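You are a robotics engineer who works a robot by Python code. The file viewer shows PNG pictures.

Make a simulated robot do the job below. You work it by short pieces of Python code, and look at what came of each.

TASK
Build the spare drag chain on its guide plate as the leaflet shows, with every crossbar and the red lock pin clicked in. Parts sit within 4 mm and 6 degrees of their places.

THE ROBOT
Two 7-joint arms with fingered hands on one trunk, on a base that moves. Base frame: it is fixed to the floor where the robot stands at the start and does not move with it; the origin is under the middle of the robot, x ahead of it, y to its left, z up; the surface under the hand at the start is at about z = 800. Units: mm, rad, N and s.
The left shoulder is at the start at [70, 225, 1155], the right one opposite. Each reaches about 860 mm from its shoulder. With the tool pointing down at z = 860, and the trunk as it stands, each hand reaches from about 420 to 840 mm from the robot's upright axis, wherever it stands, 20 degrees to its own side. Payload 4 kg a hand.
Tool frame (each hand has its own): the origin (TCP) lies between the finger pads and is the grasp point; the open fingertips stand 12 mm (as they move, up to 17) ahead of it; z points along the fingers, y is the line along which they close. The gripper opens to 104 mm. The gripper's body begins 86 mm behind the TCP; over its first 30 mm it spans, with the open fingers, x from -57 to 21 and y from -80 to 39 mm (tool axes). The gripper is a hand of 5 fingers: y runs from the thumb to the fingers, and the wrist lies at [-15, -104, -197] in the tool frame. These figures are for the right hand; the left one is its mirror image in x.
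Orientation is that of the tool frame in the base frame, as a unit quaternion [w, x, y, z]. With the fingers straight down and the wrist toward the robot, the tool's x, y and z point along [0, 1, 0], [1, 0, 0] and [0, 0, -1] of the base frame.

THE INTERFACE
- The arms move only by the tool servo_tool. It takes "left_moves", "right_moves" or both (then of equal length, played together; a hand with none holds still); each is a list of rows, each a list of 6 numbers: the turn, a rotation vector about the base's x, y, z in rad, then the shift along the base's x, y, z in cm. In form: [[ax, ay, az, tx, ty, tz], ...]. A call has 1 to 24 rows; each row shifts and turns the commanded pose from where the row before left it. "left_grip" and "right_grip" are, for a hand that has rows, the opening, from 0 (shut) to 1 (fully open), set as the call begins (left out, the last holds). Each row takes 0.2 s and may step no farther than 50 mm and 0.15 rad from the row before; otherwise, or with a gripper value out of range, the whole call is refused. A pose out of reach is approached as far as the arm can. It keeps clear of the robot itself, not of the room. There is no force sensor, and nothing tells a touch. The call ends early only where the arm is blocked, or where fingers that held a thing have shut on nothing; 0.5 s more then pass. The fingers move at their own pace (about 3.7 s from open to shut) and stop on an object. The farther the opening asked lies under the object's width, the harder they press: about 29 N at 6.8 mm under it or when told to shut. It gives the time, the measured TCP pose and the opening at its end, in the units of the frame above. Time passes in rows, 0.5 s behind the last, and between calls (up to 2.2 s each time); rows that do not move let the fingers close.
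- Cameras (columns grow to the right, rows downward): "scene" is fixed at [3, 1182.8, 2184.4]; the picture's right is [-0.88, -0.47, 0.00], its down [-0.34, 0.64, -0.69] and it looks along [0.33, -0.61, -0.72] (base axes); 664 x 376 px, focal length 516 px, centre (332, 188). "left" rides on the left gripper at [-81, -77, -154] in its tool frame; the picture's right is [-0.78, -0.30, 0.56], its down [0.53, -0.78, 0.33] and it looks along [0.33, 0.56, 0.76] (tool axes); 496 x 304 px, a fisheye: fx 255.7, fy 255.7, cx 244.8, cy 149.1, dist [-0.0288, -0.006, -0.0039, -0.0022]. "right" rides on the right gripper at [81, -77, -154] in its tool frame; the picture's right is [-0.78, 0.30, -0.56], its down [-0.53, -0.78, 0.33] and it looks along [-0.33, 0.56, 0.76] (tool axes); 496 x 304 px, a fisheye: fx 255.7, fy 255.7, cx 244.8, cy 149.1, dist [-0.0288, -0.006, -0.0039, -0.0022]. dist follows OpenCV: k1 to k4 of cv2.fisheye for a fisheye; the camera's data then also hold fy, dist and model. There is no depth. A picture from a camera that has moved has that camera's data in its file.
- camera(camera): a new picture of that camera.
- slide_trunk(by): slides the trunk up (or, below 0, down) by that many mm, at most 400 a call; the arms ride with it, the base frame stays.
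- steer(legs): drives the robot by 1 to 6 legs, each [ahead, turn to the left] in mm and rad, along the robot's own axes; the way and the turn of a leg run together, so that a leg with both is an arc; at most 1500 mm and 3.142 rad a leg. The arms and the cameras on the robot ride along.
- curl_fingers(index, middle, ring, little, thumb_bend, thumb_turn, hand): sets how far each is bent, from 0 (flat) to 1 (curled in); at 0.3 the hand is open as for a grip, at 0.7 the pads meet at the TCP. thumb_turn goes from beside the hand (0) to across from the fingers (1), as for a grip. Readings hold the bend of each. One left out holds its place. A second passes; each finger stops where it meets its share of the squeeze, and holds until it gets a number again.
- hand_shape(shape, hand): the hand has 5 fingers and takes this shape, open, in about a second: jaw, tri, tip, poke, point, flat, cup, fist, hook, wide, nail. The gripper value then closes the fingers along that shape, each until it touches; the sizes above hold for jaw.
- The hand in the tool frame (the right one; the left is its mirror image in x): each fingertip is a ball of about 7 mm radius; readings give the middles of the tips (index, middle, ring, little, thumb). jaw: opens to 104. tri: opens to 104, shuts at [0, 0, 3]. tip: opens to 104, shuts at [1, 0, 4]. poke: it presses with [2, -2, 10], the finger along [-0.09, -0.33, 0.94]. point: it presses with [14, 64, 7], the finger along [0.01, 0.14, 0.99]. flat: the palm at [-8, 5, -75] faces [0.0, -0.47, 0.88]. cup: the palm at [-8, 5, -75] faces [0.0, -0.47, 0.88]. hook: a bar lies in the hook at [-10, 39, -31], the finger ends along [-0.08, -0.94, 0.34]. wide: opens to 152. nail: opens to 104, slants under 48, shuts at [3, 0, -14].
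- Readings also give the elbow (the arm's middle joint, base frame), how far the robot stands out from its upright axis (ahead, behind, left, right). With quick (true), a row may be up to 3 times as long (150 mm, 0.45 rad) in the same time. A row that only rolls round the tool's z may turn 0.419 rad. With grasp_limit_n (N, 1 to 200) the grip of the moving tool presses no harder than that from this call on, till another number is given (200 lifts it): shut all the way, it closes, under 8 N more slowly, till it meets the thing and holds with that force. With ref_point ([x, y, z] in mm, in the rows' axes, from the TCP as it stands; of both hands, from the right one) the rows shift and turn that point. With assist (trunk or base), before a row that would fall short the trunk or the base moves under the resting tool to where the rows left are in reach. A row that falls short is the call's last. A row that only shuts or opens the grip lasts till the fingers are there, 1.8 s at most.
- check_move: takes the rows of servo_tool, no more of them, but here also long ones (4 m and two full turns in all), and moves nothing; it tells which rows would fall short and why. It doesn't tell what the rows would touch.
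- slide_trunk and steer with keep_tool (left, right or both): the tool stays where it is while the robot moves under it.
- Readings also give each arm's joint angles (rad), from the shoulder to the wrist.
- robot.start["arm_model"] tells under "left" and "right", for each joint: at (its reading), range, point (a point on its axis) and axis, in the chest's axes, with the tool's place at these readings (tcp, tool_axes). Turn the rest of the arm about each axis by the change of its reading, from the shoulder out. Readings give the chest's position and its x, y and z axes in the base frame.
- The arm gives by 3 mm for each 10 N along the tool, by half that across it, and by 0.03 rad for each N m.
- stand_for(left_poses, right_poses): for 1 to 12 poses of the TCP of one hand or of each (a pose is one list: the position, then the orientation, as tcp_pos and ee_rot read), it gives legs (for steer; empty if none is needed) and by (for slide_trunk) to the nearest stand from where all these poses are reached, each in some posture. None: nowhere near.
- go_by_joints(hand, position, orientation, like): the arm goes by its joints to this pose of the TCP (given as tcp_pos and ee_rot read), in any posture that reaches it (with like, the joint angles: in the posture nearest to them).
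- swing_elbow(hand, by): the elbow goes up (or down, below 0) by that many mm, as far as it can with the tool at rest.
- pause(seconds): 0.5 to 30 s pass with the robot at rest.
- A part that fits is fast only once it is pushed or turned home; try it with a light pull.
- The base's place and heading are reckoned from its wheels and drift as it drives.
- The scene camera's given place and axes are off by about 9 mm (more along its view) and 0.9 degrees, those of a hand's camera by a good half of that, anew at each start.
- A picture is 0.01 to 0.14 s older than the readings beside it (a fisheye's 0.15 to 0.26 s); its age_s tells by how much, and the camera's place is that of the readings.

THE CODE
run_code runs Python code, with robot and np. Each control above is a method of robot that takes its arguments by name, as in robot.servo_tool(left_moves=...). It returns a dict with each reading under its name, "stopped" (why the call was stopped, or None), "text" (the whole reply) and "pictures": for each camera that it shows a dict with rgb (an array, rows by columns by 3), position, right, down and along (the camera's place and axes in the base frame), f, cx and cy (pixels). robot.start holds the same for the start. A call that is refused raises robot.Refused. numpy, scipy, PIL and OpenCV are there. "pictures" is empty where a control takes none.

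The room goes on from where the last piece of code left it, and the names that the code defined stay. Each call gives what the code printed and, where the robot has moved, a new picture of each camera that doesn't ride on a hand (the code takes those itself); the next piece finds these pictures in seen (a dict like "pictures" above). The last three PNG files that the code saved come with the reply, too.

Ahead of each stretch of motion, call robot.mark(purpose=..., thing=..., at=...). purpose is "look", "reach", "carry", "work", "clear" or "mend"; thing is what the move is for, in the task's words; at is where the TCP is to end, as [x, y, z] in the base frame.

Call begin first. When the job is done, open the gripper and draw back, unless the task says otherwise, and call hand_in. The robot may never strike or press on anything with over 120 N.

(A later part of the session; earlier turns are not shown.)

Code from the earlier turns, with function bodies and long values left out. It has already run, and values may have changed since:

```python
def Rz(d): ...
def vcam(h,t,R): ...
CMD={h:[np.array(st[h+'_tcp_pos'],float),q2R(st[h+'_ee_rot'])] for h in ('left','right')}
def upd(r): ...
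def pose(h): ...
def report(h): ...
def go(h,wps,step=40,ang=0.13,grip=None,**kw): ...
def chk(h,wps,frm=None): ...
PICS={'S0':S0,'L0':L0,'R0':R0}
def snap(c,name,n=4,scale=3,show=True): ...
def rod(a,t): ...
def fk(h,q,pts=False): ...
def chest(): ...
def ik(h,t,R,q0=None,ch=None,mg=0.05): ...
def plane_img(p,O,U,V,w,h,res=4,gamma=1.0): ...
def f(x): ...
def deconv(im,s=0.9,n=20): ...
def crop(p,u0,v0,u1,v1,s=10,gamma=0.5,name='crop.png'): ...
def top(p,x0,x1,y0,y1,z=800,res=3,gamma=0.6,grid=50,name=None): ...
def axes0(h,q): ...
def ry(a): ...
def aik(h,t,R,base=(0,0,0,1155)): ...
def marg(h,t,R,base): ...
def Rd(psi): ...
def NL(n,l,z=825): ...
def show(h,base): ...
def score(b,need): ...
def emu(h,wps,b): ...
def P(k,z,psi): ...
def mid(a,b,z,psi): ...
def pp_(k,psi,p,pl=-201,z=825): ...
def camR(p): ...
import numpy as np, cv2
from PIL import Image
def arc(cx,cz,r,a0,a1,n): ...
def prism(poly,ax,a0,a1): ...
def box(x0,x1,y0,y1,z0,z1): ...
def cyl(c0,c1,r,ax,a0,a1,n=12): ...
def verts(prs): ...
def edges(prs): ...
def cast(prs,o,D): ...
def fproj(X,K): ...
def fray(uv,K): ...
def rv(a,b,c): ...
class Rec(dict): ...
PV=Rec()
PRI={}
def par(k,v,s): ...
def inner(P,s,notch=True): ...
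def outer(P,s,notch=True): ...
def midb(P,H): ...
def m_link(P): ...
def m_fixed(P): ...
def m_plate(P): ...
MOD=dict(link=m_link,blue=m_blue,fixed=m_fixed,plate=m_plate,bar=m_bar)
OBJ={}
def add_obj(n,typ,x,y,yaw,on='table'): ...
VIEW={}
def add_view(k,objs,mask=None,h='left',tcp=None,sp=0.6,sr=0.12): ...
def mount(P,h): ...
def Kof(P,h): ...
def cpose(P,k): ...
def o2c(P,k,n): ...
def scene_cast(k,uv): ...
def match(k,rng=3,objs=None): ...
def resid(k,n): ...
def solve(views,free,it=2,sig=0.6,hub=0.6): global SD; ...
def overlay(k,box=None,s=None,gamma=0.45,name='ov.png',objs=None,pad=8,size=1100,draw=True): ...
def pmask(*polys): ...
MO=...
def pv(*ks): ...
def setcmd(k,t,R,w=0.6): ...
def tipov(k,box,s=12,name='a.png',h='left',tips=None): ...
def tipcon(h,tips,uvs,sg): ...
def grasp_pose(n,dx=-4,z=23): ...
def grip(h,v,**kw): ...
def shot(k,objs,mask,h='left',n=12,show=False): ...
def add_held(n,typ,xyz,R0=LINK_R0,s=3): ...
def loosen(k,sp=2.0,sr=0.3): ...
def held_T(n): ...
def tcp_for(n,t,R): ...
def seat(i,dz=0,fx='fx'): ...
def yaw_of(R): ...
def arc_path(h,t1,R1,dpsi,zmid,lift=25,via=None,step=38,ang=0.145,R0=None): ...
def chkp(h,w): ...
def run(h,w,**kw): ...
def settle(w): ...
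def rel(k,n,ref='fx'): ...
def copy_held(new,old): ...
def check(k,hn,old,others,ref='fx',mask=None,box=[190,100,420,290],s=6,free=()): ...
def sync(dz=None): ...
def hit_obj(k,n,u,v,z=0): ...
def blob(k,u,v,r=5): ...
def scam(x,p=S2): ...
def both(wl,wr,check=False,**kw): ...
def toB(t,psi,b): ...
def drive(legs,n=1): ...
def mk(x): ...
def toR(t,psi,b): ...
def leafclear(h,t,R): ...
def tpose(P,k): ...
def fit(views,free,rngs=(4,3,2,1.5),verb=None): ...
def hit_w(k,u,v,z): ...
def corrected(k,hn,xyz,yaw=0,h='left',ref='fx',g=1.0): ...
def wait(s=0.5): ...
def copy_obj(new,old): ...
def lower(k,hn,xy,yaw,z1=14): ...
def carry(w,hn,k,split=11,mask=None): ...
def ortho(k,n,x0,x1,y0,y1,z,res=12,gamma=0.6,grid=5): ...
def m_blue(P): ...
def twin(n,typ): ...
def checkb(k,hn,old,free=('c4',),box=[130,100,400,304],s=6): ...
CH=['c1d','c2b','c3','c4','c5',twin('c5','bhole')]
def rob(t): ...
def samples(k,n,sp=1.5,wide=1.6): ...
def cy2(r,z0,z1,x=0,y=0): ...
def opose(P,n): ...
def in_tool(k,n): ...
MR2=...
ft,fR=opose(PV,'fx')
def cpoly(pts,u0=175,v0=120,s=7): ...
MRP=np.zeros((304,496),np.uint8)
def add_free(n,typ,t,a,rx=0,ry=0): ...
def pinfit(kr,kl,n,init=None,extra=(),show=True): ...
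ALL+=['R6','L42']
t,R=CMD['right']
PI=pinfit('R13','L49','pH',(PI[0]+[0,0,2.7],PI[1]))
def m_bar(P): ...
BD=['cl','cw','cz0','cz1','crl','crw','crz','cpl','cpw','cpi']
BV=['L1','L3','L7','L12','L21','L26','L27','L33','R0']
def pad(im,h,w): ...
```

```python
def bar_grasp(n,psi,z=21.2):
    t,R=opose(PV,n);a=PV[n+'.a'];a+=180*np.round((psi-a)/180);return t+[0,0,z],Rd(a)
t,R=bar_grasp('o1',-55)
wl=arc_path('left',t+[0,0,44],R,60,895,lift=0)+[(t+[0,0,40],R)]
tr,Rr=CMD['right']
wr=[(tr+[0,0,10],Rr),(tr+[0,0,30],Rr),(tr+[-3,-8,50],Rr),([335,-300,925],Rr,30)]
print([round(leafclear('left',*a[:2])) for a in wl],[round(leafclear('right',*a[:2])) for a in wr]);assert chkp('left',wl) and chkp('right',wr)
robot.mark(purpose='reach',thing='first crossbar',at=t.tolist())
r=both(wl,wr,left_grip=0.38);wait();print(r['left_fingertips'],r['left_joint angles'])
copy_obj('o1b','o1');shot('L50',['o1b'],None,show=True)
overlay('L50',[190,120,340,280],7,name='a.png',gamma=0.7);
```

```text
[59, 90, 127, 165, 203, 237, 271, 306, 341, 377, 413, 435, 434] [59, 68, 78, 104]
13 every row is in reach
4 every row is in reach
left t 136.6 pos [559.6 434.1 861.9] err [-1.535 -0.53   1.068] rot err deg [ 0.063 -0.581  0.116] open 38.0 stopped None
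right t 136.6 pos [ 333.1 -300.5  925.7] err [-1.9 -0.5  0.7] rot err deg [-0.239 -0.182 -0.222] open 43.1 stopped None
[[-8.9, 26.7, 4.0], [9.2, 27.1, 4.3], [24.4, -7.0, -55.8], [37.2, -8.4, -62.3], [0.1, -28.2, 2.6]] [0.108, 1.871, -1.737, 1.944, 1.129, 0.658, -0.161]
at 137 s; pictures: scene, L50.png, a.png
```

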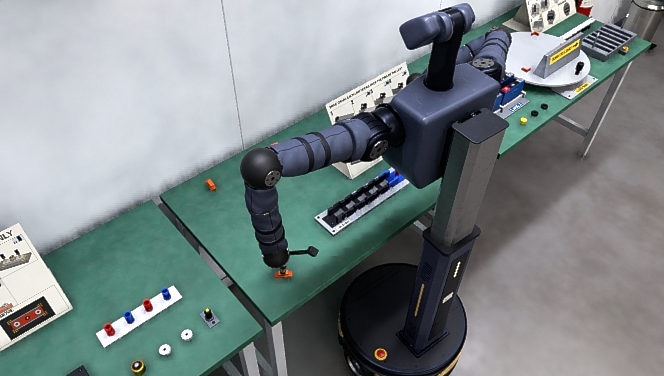

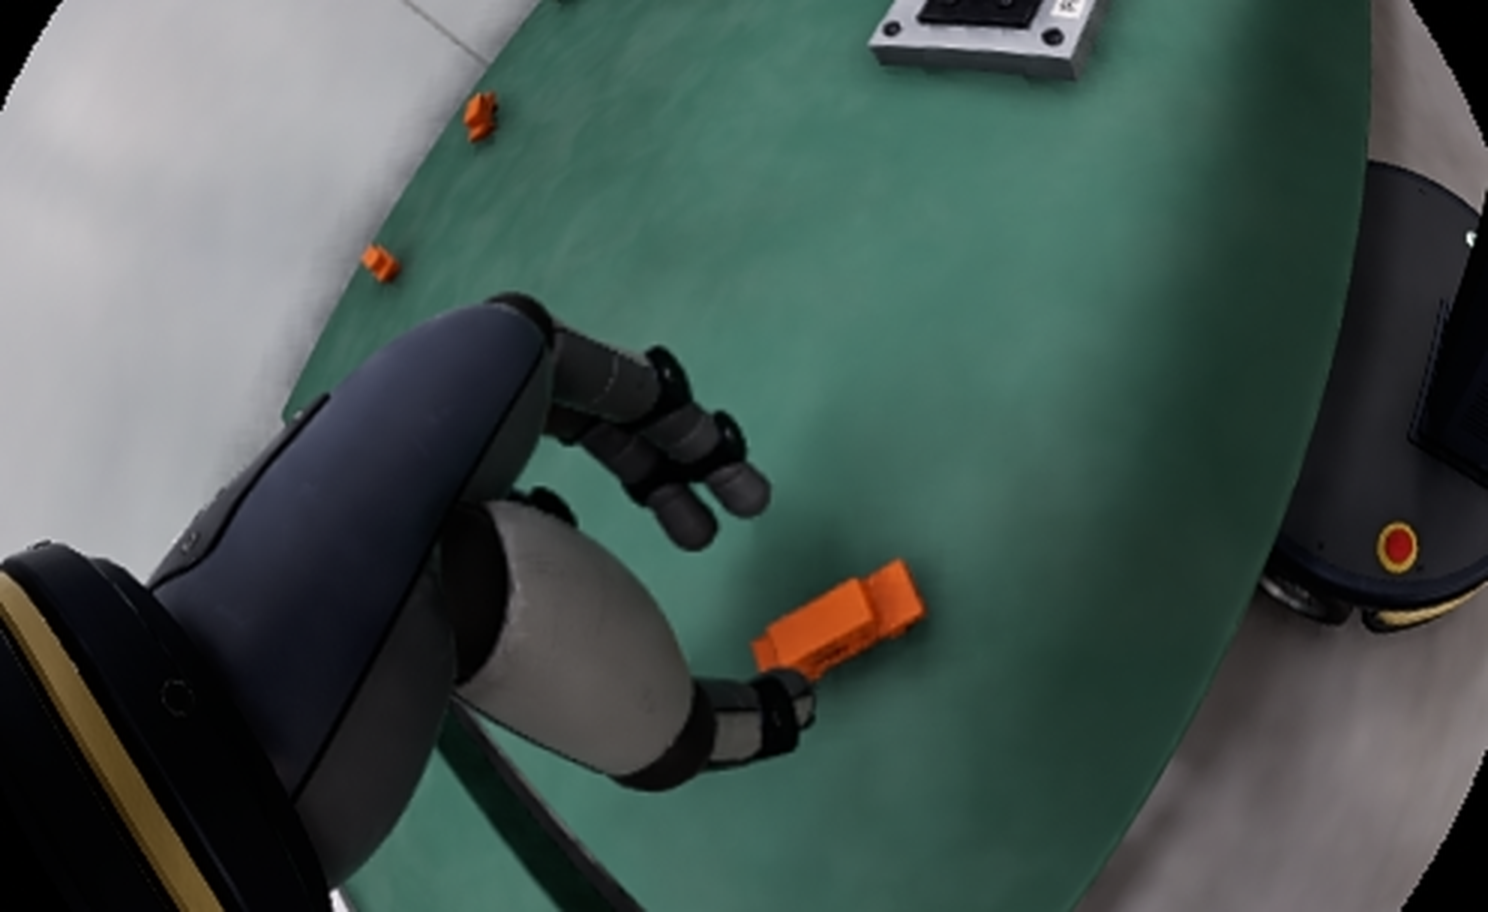

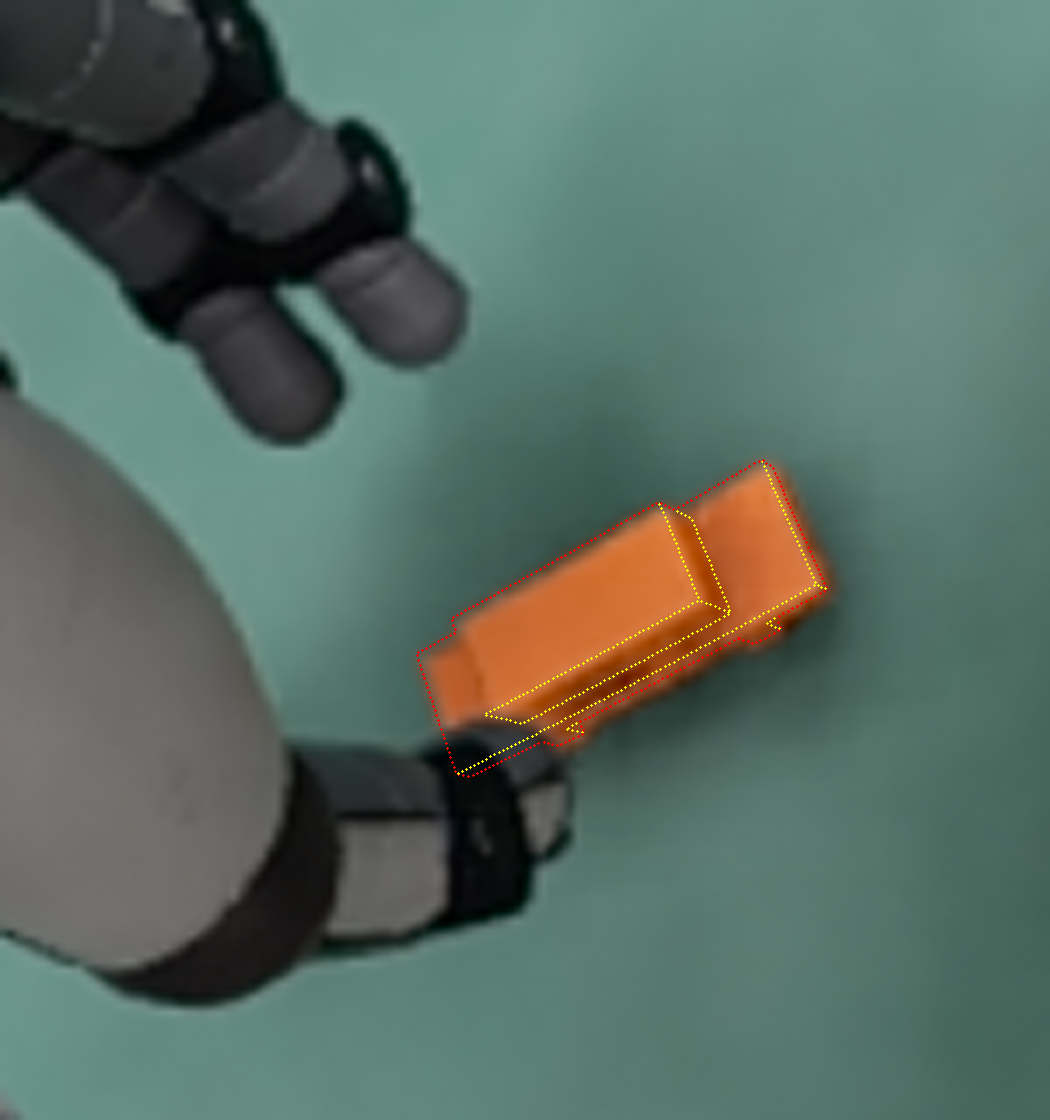

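```python
MB=pmask([(0,540),(150,560),(260,410),(420,320),(500,288),(560,310),(665,345),(745,420),(772,500),(700,552),(600,490),(580,500),(650,590),(695,675),(780,665),(820,700),(800,755),(660,795),(470,710),(340,912),(0,912)])
VIEW['L50']['mask']=MB;VIEW['L50']['objs']=['o1','fx','pl','o2','o3'];loosen('L50',1,0.3);ALL.append('L50')
fit(['L50'],lambda q:q.split('.')[0]=='L50',(3,2))
BV.append('L50');fit(BV,lambda q:q in BD or q.split('.')[0] in('o1','o2','o3','o4','L50'),(2,1.5,1.5));pv(*BD);pv('o1.','L50.');print(in_tool('L50','o1'))
t,R=bar_grasp('o1',-55)
tp=ft+fR@[56,0,21.2+21.2+16]
print(chk('left',[(t,R),(t+[0,0,55],R),(tp,Rd(-111)),(tp-[0,0,22],Rd(-111))])['text'][:10])
```

```text
L50 {'o1': (154, 0.2), 'fx': (84, 0.26), 'pl': (98, 0.48), 'o2': (25, 0.21), 'o3': (53, 0.47)}
L50 {'o1': (152, 0.18), 'fx': (87, 0.16), 'pl': (98, 0.53), 'o2': (24, 0.26), 'o3': (53, 0.28)}
cl=27.09(0.08), cw=9.04(0.06), cz0=8.28(0.22), cz1=12.03(0.20), crl=15.77(0.12), crw=6.88(0.05), crz=21.68(0.18), cpl=17.43(0.28), cpw=7.93(0.15), cpi=13.31(0.22)
o1.x=561.14(0.15), o1.y=434.73(0.17), o1.a=125.11(0.26), L50.dx=-0.02(0.24), L50.rx=0.18(0.10), L50.dy=-0.68(0.22), L50.ry=-0.19(0.06), L50.dz=0.76(0.44), L50.rz=-0.16(0.05)
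[ 0.574 -0.531 62.444]
every row is in reach
left fingertips at the last pose, as now bent (base frame): [[486.0, 79.0, 847.0], [503.0, 74.0, 847.0], [529.0, 99.0, 907.0], [541.0, 96.0, 914.0], [514.0, 128.0, 848.0]]
every row
at 137 s; pictures: scene
```

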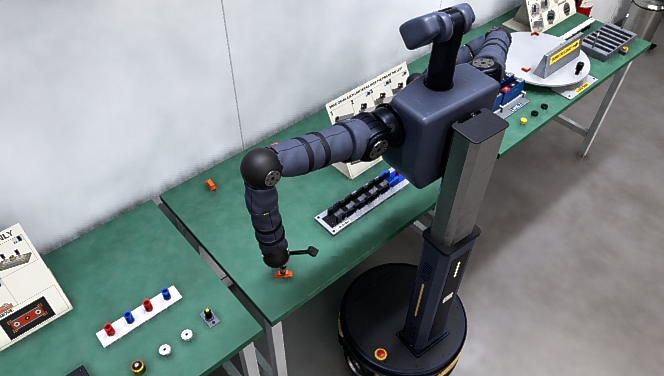

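```python
def down_to(k,n,psi,z=21.0):
    tt,TR=tpose(PV,k);tc,Rc=VIEW[k]['cmd'];t,R=bar_grasp(n,psi,z);t=t+(tc-tt)
    return go('left',[(t+[0,0,22],R),(t+[0,0,7],R),(t+[0,0,1],R),(t,R)])
r=down_to('L50','o1',-55)
grip('left',0.0,grasp_limit_n=20)
BAR_R0=np.array([[0,1,0],[1,0,0],[0,0,-1.]])
add_held('g1','bar',[0,0,21],BAR_R0,5);shot('L51',['g1'],None)
overlay('L51',[190,120,340,280],7,name='a.png',gamma=0.7);
```

```text
left t 138.3 pos [559.8 435.5 819.9] err [-1.892 -0.146  0.507] rot err deg [ 0.173 -0.546  0.052] open 38.0 stopped None
left t 140.0 pos [559.5 434.6 821.5] err [-2.192 -1.046  2.107] rot err deg [ 0.098 -0.69   0.052] open 9.4 stopped None
[[-9.2, 10.3, 4.0], [9.2, 11.6, 3.7], [24.7, -6.5, -57.7], [35.7, -6.8, -64.6], [0.1, -15.3, 2.7]]
at 140 s; pictures: scene, a.png
```

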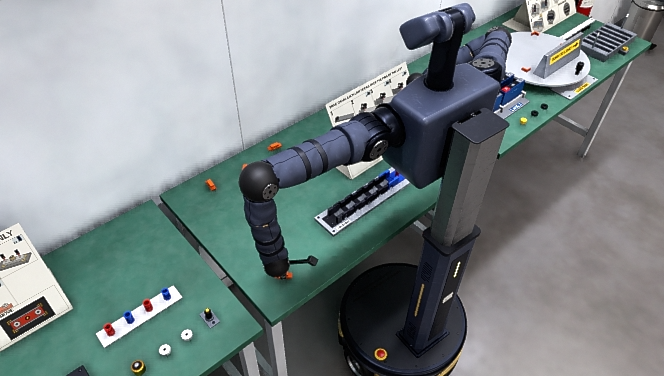

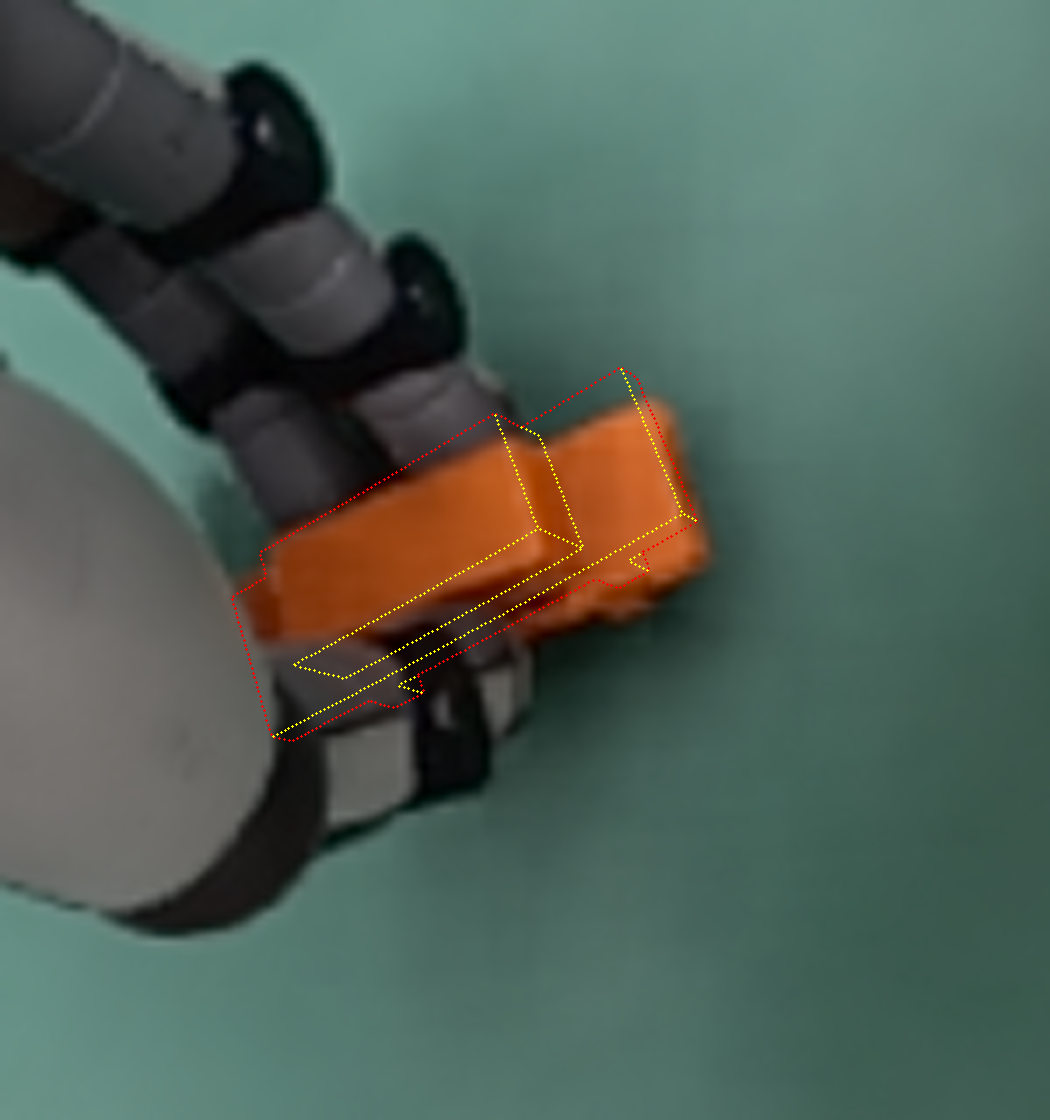

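```python
def cp(pts): return [((190+x/7)*3,(120+y/7)*3) for x,y in pts]
TH=[(0,540),(150,560),(480,490)]+cp([(0,360),(130,440),(220,560),(255,635),(370,622),(460,600),(530,630),(540,720),(490,800),(200,945)])+[(470,710),(340,912),(0,912)]
FG=[(150,560),(260,410),(420,320),(500,288),(560,310)]+cp([(270,55),(340,200),(430,230),(530,420),(400,540),(260,570),(150,400),(0,260)])+[(480,500)]
MT=np.zeros((304,496),np.uint8);cv2.fillPoly(MT,[(np.array(TH)/3).astype(np.int32)],1);MT=cv2.dilate(MT,np.ones((3,3),np.uint8));MG=pmask(TH,FG)
_samples=samples
def samples(k,n,*a,**kw):
    v=VIEW[k]
    if OBJ[n]['typ']=='bar' and (OBJ[n]['on']=='tool' or v.get('front')==n):
        m=v['mask'];v['mask']=MT
        try: return _samples(k,n,*a,**kw)
        finally: v['mask']=m
    return _samples(k,n,*a,**kw)
fit(['L51'],lambda q:q in('g1.x','g1.y','g1.rz'),(6,4,3));fit(['L51'],lambda q:q.split('.')[0]=='g1',(2,1.5));pv('g1.')
def bseat(n,dz=0):
    t,R=opose(PV,n);return t+[0,0,PV['Hb']-PV['cz0']+dz],R
t,R=tcp_for('g1',*bseat('c1d',24))
w=arc_path('left',t+[0,0,4],R,-56,895,lift=20)+[(t,R)];print([int(a[0][2]) for a in w])
robot.mark(purpose='carry',thing='first crossbar',at=tcp_for('g1',*bseat('c1d'))[0].tolist())
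r=run('left',w);wait();print(r['left_joint angles'],r['left_fingertips'])
BARS=[]
def checkg(k,hn,old,link,s=7,box=[190,120,380,290],free=()):
    copy_held(hn,old);shot(k,['fx','pl']+CH+['pH']+BARS+[hn],MG);loosen(k,3,0.5)
    fit([k],lambda q:q.split('.')[0] in(k,hn)+tuple(free),(5,4,3,2,1.5))
    pv(hn+'.');tt,TR=tpose(PV,k);d,a=rel(k,hn,link);print('tcp-cmd',tt-VIEW[k]['cmd'][0],'bar in link',d-[0,0,PV['Hb']-PV['cz0']],a)
    if s: overlay(k,box,s,name='a.png',gamma=0.5)
checkg('L52','g1b','g1','c1d')
```

```text
L51 {'g1': (155, 0.37)}
L51 {'g1': (148, 0.28)}
g1.x=0.14(0.51), g1.rx=0.98(0.78), g1.y=-1.54(0.49), g1.ry=1.40(1.07), g1.z=21.08(0.94), g1.rz=6.46(0.57)
[826, 839, 862, 875, 882, 887, 889, 891, 892, 891, 890, 888, 883, 879]
14 every row is in reach
left t 144.5 pos [506.1  97.6 879.9] err [ 1.025 -2.442  0.318] rot err deg [-0.266 -0.489  0.454] open 6.3 stopped None
[0.948, 1.26, -1.946, 2.421, 0.634, -0.49, 0.047] [[-9.2, 9.5, 5.4], [7.5, 11.4, 4.2], [24.6, -3.8, -65.3], [37.0, -6.2, -70.4], [0.0, -13.2, 2.2]]
L52 {'fx': (202, 0.22), 'pl': (202, 0.28), 'c1d': (133, 0.22), 'c2b': (163, 0.2), 'c3': (210, 0.2), 'c4': (207, 0.23), 'c5': (139, 0.17), 'pH': (60, 0.17), 'g1b': (135, 0.31)}
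g1b.x=0.38(0.51), g1b.rx=4.78(0.76), g1b.y=-2.02(0.58), g1b.ry=1.13(1.04), g1b.z=22.56(1.11), g1b.rz=4.16(0.63)
tcp-cmd [ 1.212 -0.987  0.007] bar in link [-0.042  1.735 22.513] [-0.229  3.952  2.469]
at 145 s; pictures: scene, a.png
```

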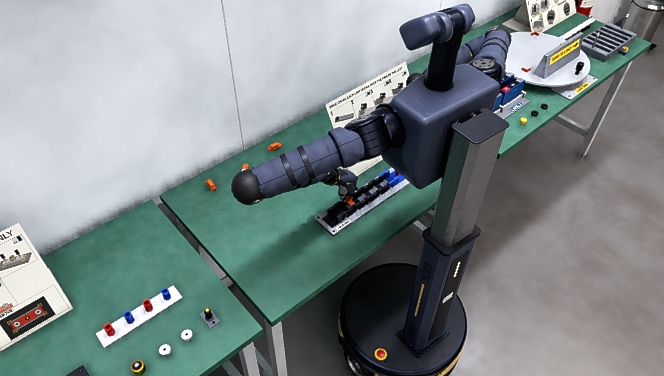

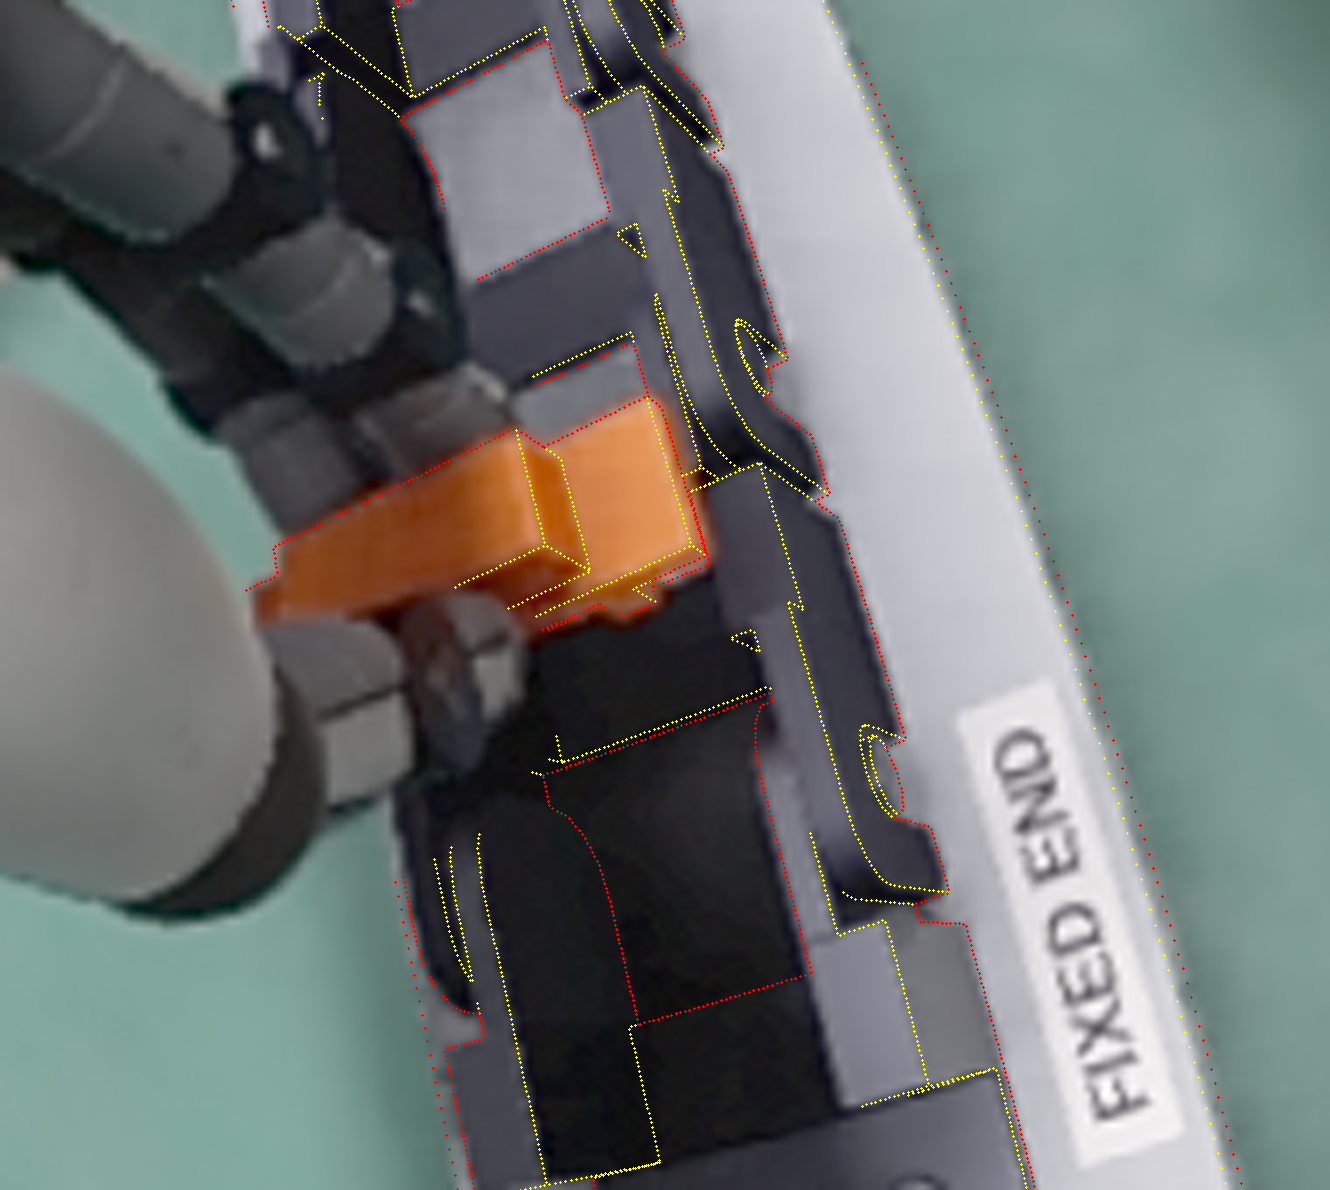

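```python
def tighten(hn,x,z):
    PRI[hn+'.x']=(x,0.5);PRI[hn+'.z']=(z,0.7);PRI[hn+'.ry']=(0.,1.5);PRI[hn+'.rx']=(0.,10);PRI[hn+'.rz']=(0.,10)
GP=[0.1,21.3]
def checkg(k,hn,old,link,s=7,box=[190,120,380,290],free=(),new=True):
    if new: copy_held(hn,old);shot(k,['fx','pl']+CH+['pH']+BARS+[hn],MG);loosen(k,3,0.5)
    tighten(hn,*GP)
    fit([k],lambda q:q.split('.')[0] in(k,hn)+tuple(free),(5,4,3,2,1.5),verb=[])
    pv(hn+'.');tt,TR=tpose(PV,k);d,a=rel(k,hn,link);print('tcp-cmd',tt-VIEW[k]['cmd'][0],'bar in link',d-[0,0,PV['Hb']-PV['cz0']],a)
    if s: overlay(k,box,s,name='a.png',gamma=0.5)
checkg('L52','g1b','g1','c1d',s=0,new=False)
ZS=PV['Hb']-PV['cz0']
t,R=corrected('L52','g1b',[0.1,0,ZS],0,ref='c1d')
go('left',[(t+[0,0,16],R),(t+[0,0,12],R),(t+[0,0,10.5],R)]);wait()
checkg('L53','g1c','g1b','c1d')
```

```text
g1b.x=-0.10(0.29), g1b.rx=4.86(0.77), g1b.y=-2.53(0.34), g1b.ry=0.92(0.78), g1b.z=21.60(0.57), g1b.rz=4.16(0.53)
tcp-cmd [ 1.214 -0.986 -0.003] bar in link [-0.516  1.227 23.464] [-0.445  4.02   2.467]
left t 145.9 pos [503.6 100.1 867.3] err [-0.471 -1.332  0.625] rot err deg [-0.306 -0.428  0.316] open 6.3 stopped None
g1c.x=-0.68(0.28), g1c.rx=5.29(0.80), g1c.y=-2.70(0.35), g1c.ry=0.36(0.70), g1c.z=21.40(0.56), g1c.rz=4.90(0.48)
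tcp-cmd [-0.604 -0.173 -0.056] bar in link [-0.257 -2.58  10.601] [-0.598  0.514 -0.962]
at 146 s; pictures: scene, a.png
```

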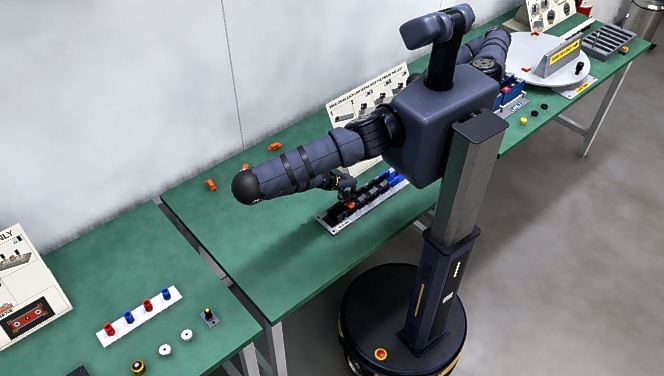

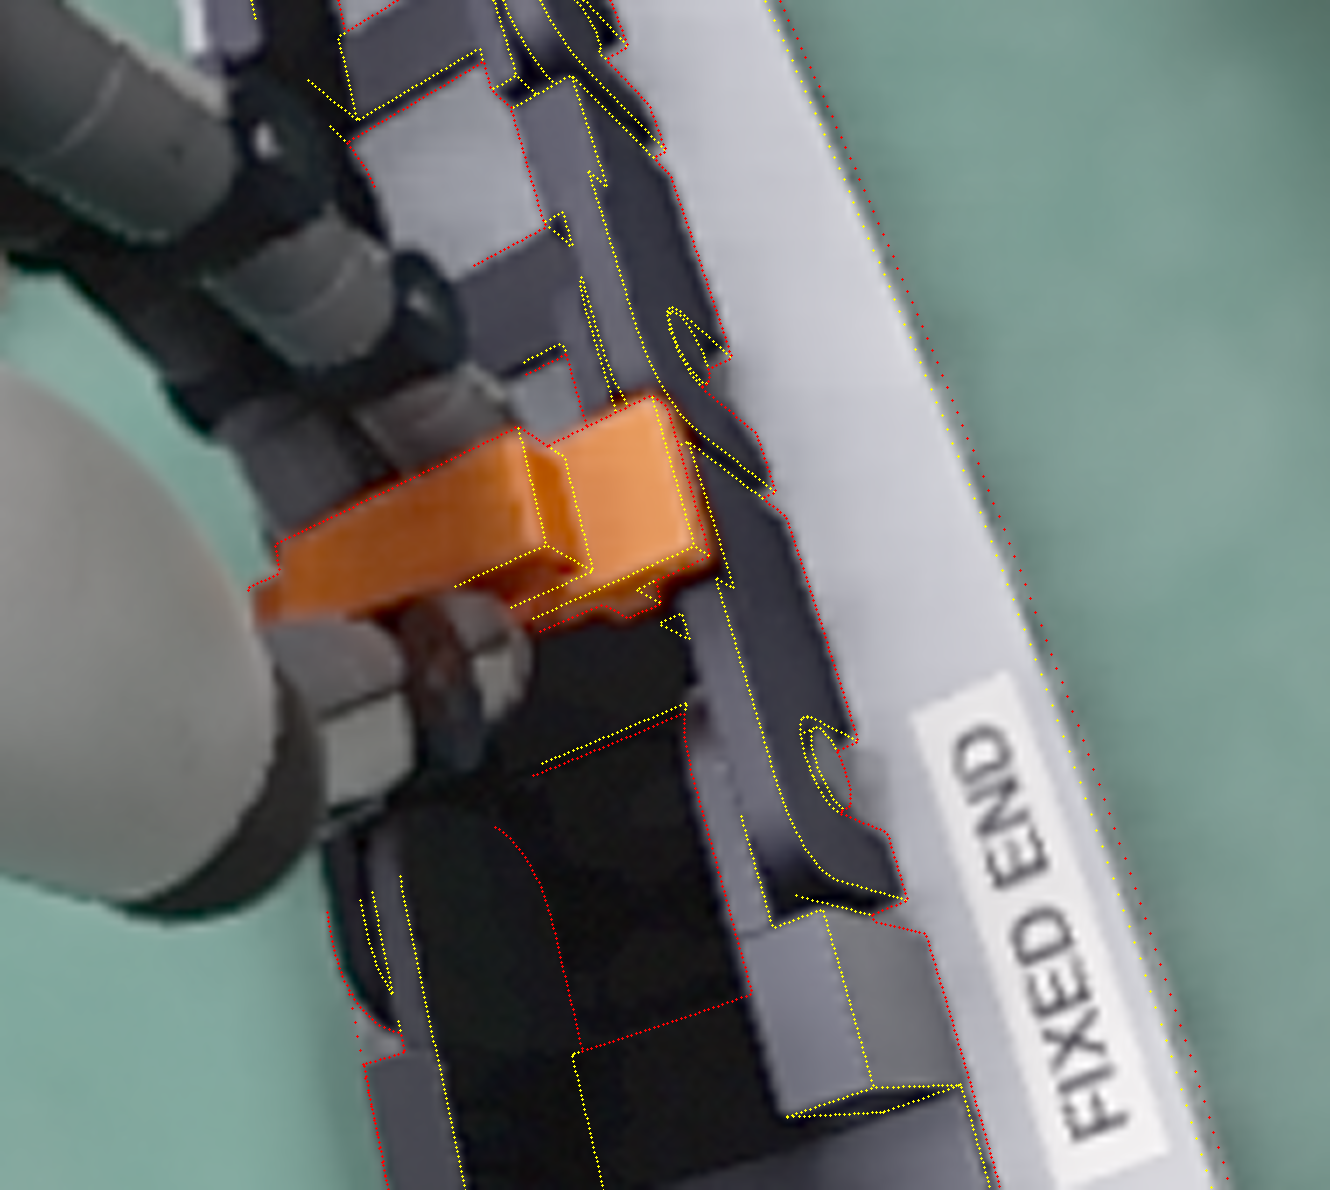

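```python
t,R=CMD['left'];t=t+fR@[0.25,1.9,-1];R=Rz(0.6)@R
go('left',[(t,R)]);wait()
checkg('L54','g1d','g1c','c1d')
```

```text
left t 147.0 pos [504.3  99.4 868.6] err [-1.458 -1.123  2.925] rot err deg [-0.291 -0.413  0.186] open 6.3 stopped None
g1d.x=-0.61(0.29), g1d.rx=5.32(0.82), g1d.y=-2.58(0.35), g1d.ry=0.23(0.65), g1d.z=21.65(0.51), g1d.rz=5.08(0.46)
tcp-cmd [-0.744 -0.026  0.86 ] bar in link [ 0.023 -0.741 10.278] [-0.595  0.601 -0.612]
at 148 s; pictures: scene, a.png
```

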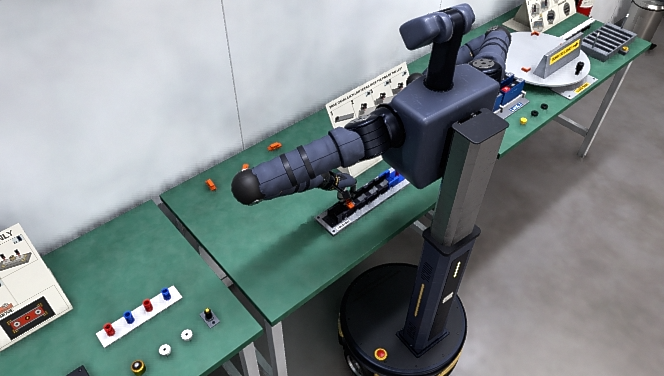

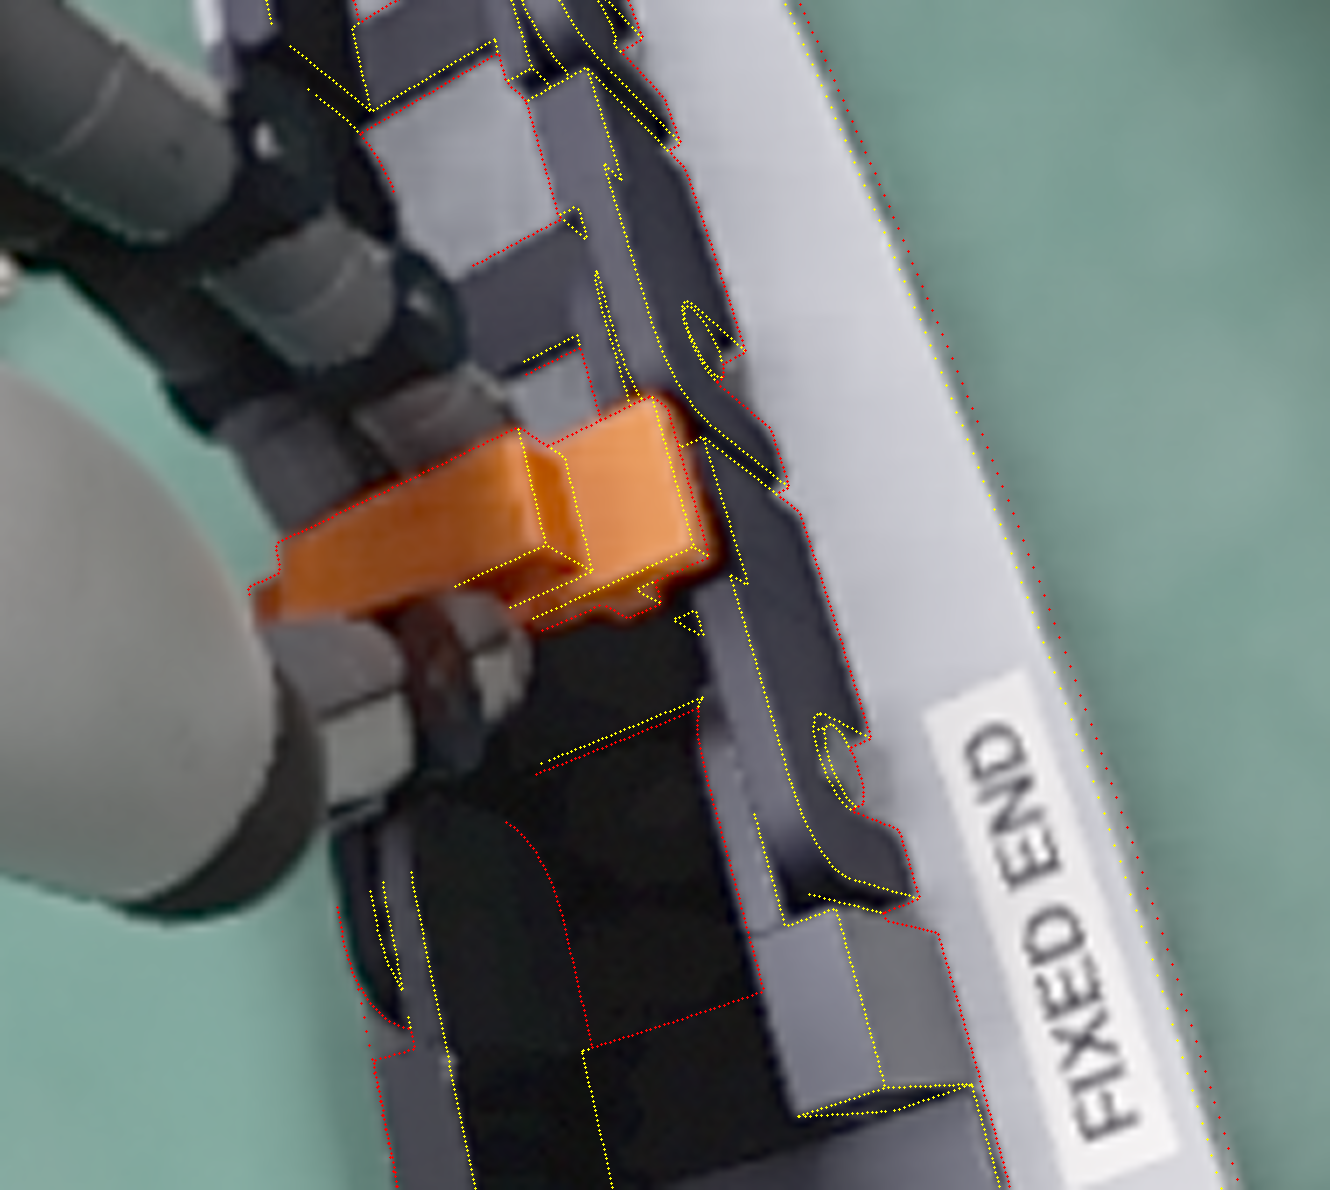

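```python
t,R=CMD['left'];t=t+fR@[0,0.3,0]
robot.mark(purpose='work',thing='first crossbar',at=(t+[0,0,-10]).tolist())
r=go('left',[(t+[0,0,-7],R,2.4)]);wait();print(r['left_fingertips'])
checkg('L55','g1e','g1d','c1d')
```

```text
left t 148.4 pos [504.9  98.6 862.6] err [-1.139 -1.817  3.925] rot err deg [-0.404 -0.397  0.188] open 6.6 stopped None
[[-9.2, 9.5, 5.4], [8.3, 10.8, 3.0], [24.6, -3.8, -65.3], [37.0, -6.2, -70.4], [0.0, -13.2, 2.2]]
g1e.x=-0.36(0.31), g1e.rx=4.91(0.80), g1e.y=-2.72(0.36), g1e.ry=1.79(0.88), g1e.z=21.36(0.61), g1e.rz=4.65(0.56)
tcp-cmd [-0.54  -0.092  2.617] bar in link [-0.079  0.02   5.305] [ 0.961  0.004 -0.194]
at 149 s; pictures: scene, a.png
```

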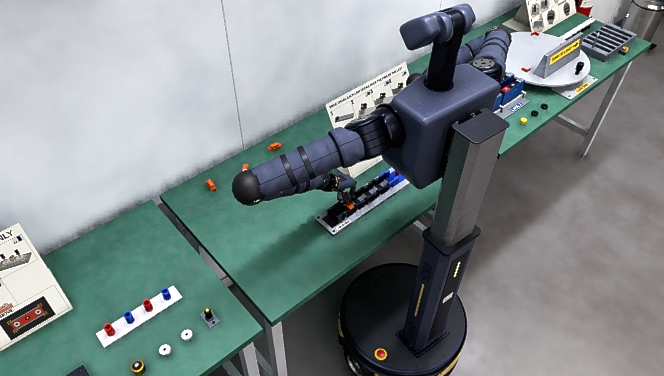

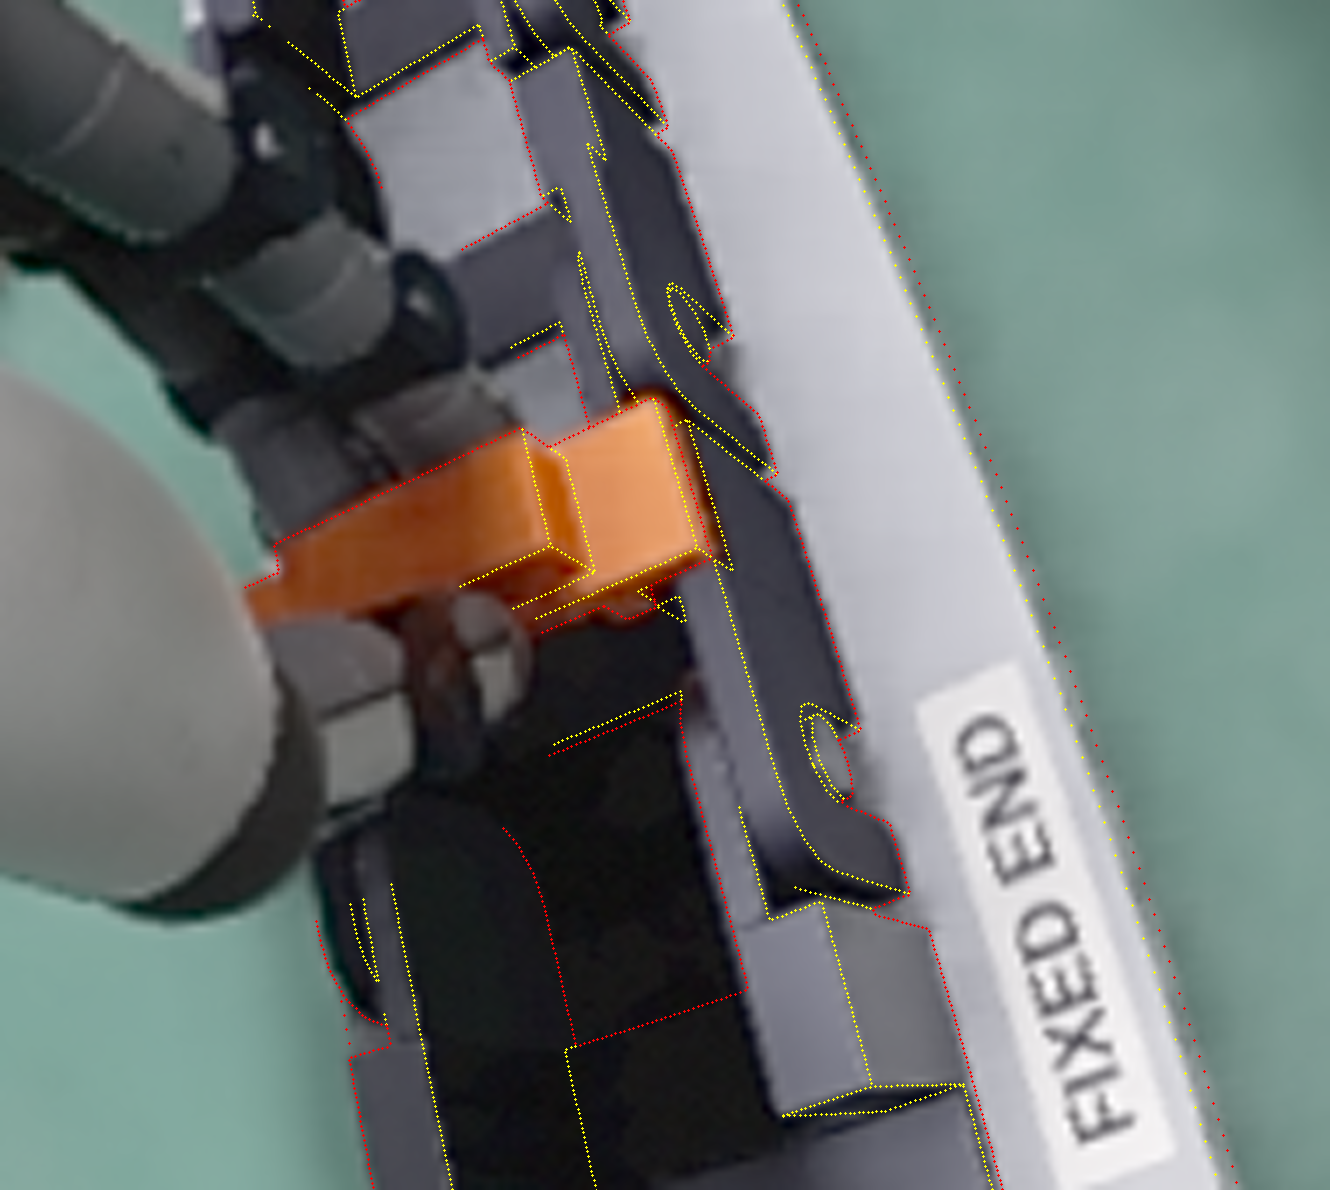

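```python
t,R=CMD['left']
r=go('left',[(t+[0,0,-2.5],R,1.3)]);wait();print(r['left_fingertips'])
checkg('L56','g1f','g1e','c1d')
Image.fromarray(np.hstack([crop(PICS[k],215,155,310,225,7,0.45,None) for k in ('L54','L55','L56')])).save('b.png')
```

```text
left t 149.6 pos [504.1  98.9 861.3] err [-1.939 -1.517  5.125] rot err deg [-0.534 -0.494  0.194] open 6.6 stopped None
[[-9.2, 9.5, 5.4], [9.5, 11.6, 2.5], [24.6, -3.8, -65.3], [37.0, -6.2, -70.4], [0.0, -13.2, 2.2]]
g1f.x=-0.42(0.29), g1f.rx=4.28(0.98), g1f.y=-3.01(0.39), g1f.ry=2.37(0.74), g1f.z=21.59(0.53), g1f.rz=5.42(0.50)
tcp-cmd [-1.054 -0.598  4.445] bar in link [ 0.354 -0.327  4.372] [ 1.712 -0.708 -0.926]
at 150 s; pictures: scene, a.png, b.png
```

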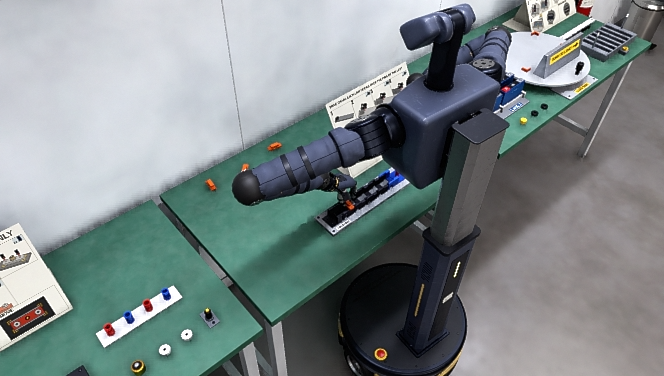

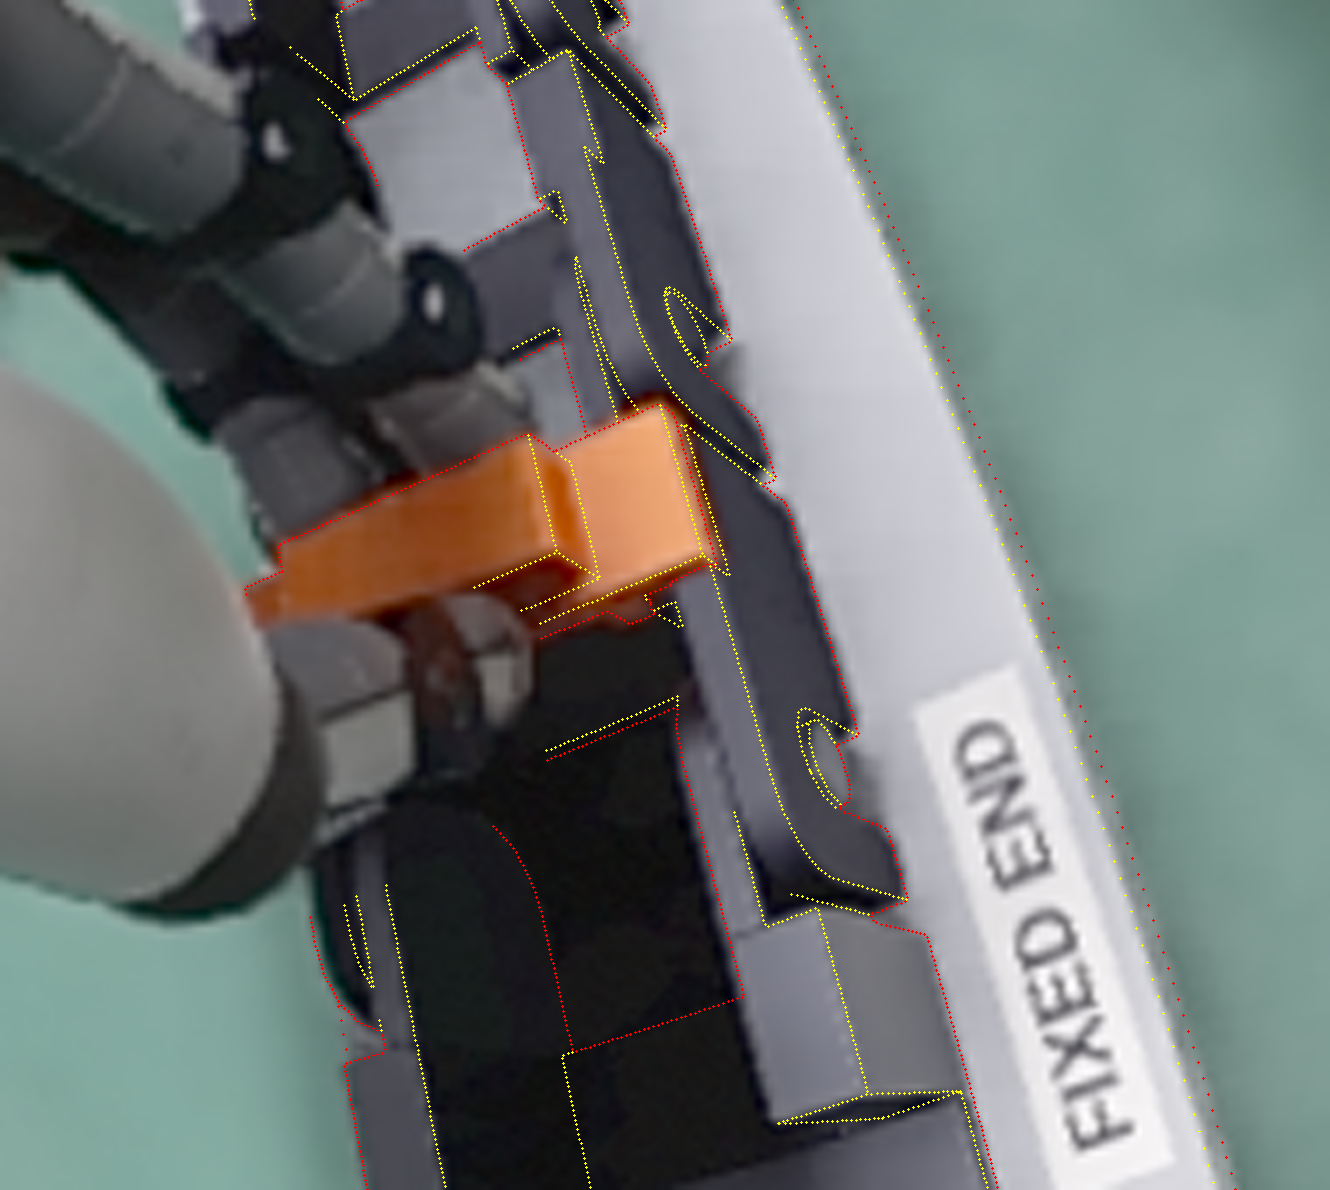

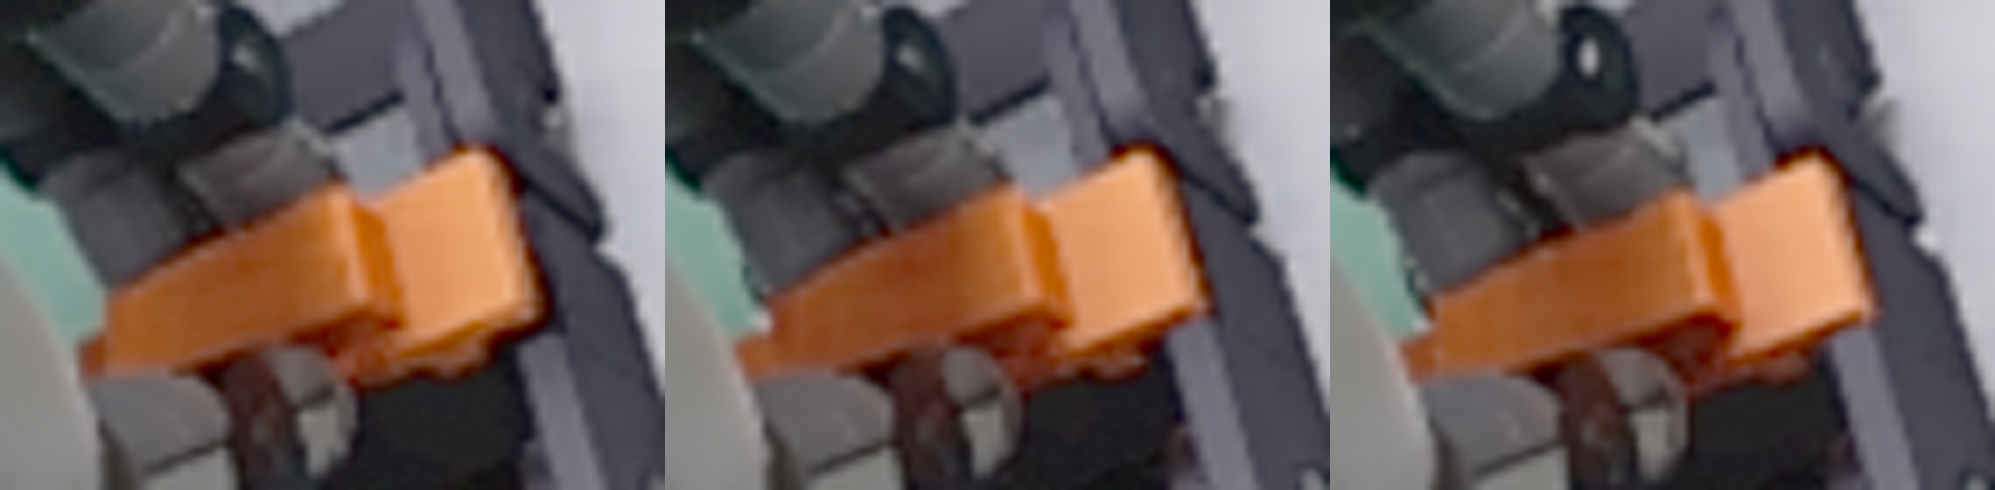

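```python
t,R=CMD['left'];t2=t+fR@[-0.55,0,0];R2_=Rz(1.4)@R
r=go('left',[(t+[0,0,4.5],R,4.5),(t2+[0,0,5],R2_),(t2+[0,0,5],R2_),(t2+[0,0,1.5],R2_,1.8)]);wait();print(r['left_fingertips'])
checkg('L57','g1g','g1f','c1d')
```

```text
left t 151.5 pos [506.3 100.4 859.9] err [ 0.066 -0.531  2.225] rot err deg [-0.378 -0.458  0.298] open 5.7 stopped None
[[-11.3, 8.3, 4.2], [7.9, 12.1, 4.3], [25.0, -3.9, -66.8], [37.2, -5.8, -71.4], [-0.1, -12.6, 3.1]]
g1g.x=-0.86(0.33), g1g.rx=5.59(0.84), g1g.y=-3.10(0.35), g1g.ry=0.63(0.97), g1g.z=21.61(0.59), g1g.rz=5.23(0.64)
tcp-cmd [ 0.402 -0.792  1.544] bar in link [-0.634  0.55   2.961] [-0.271  0.738  0.801]
at 152 s; pictures: scene, a.png
```

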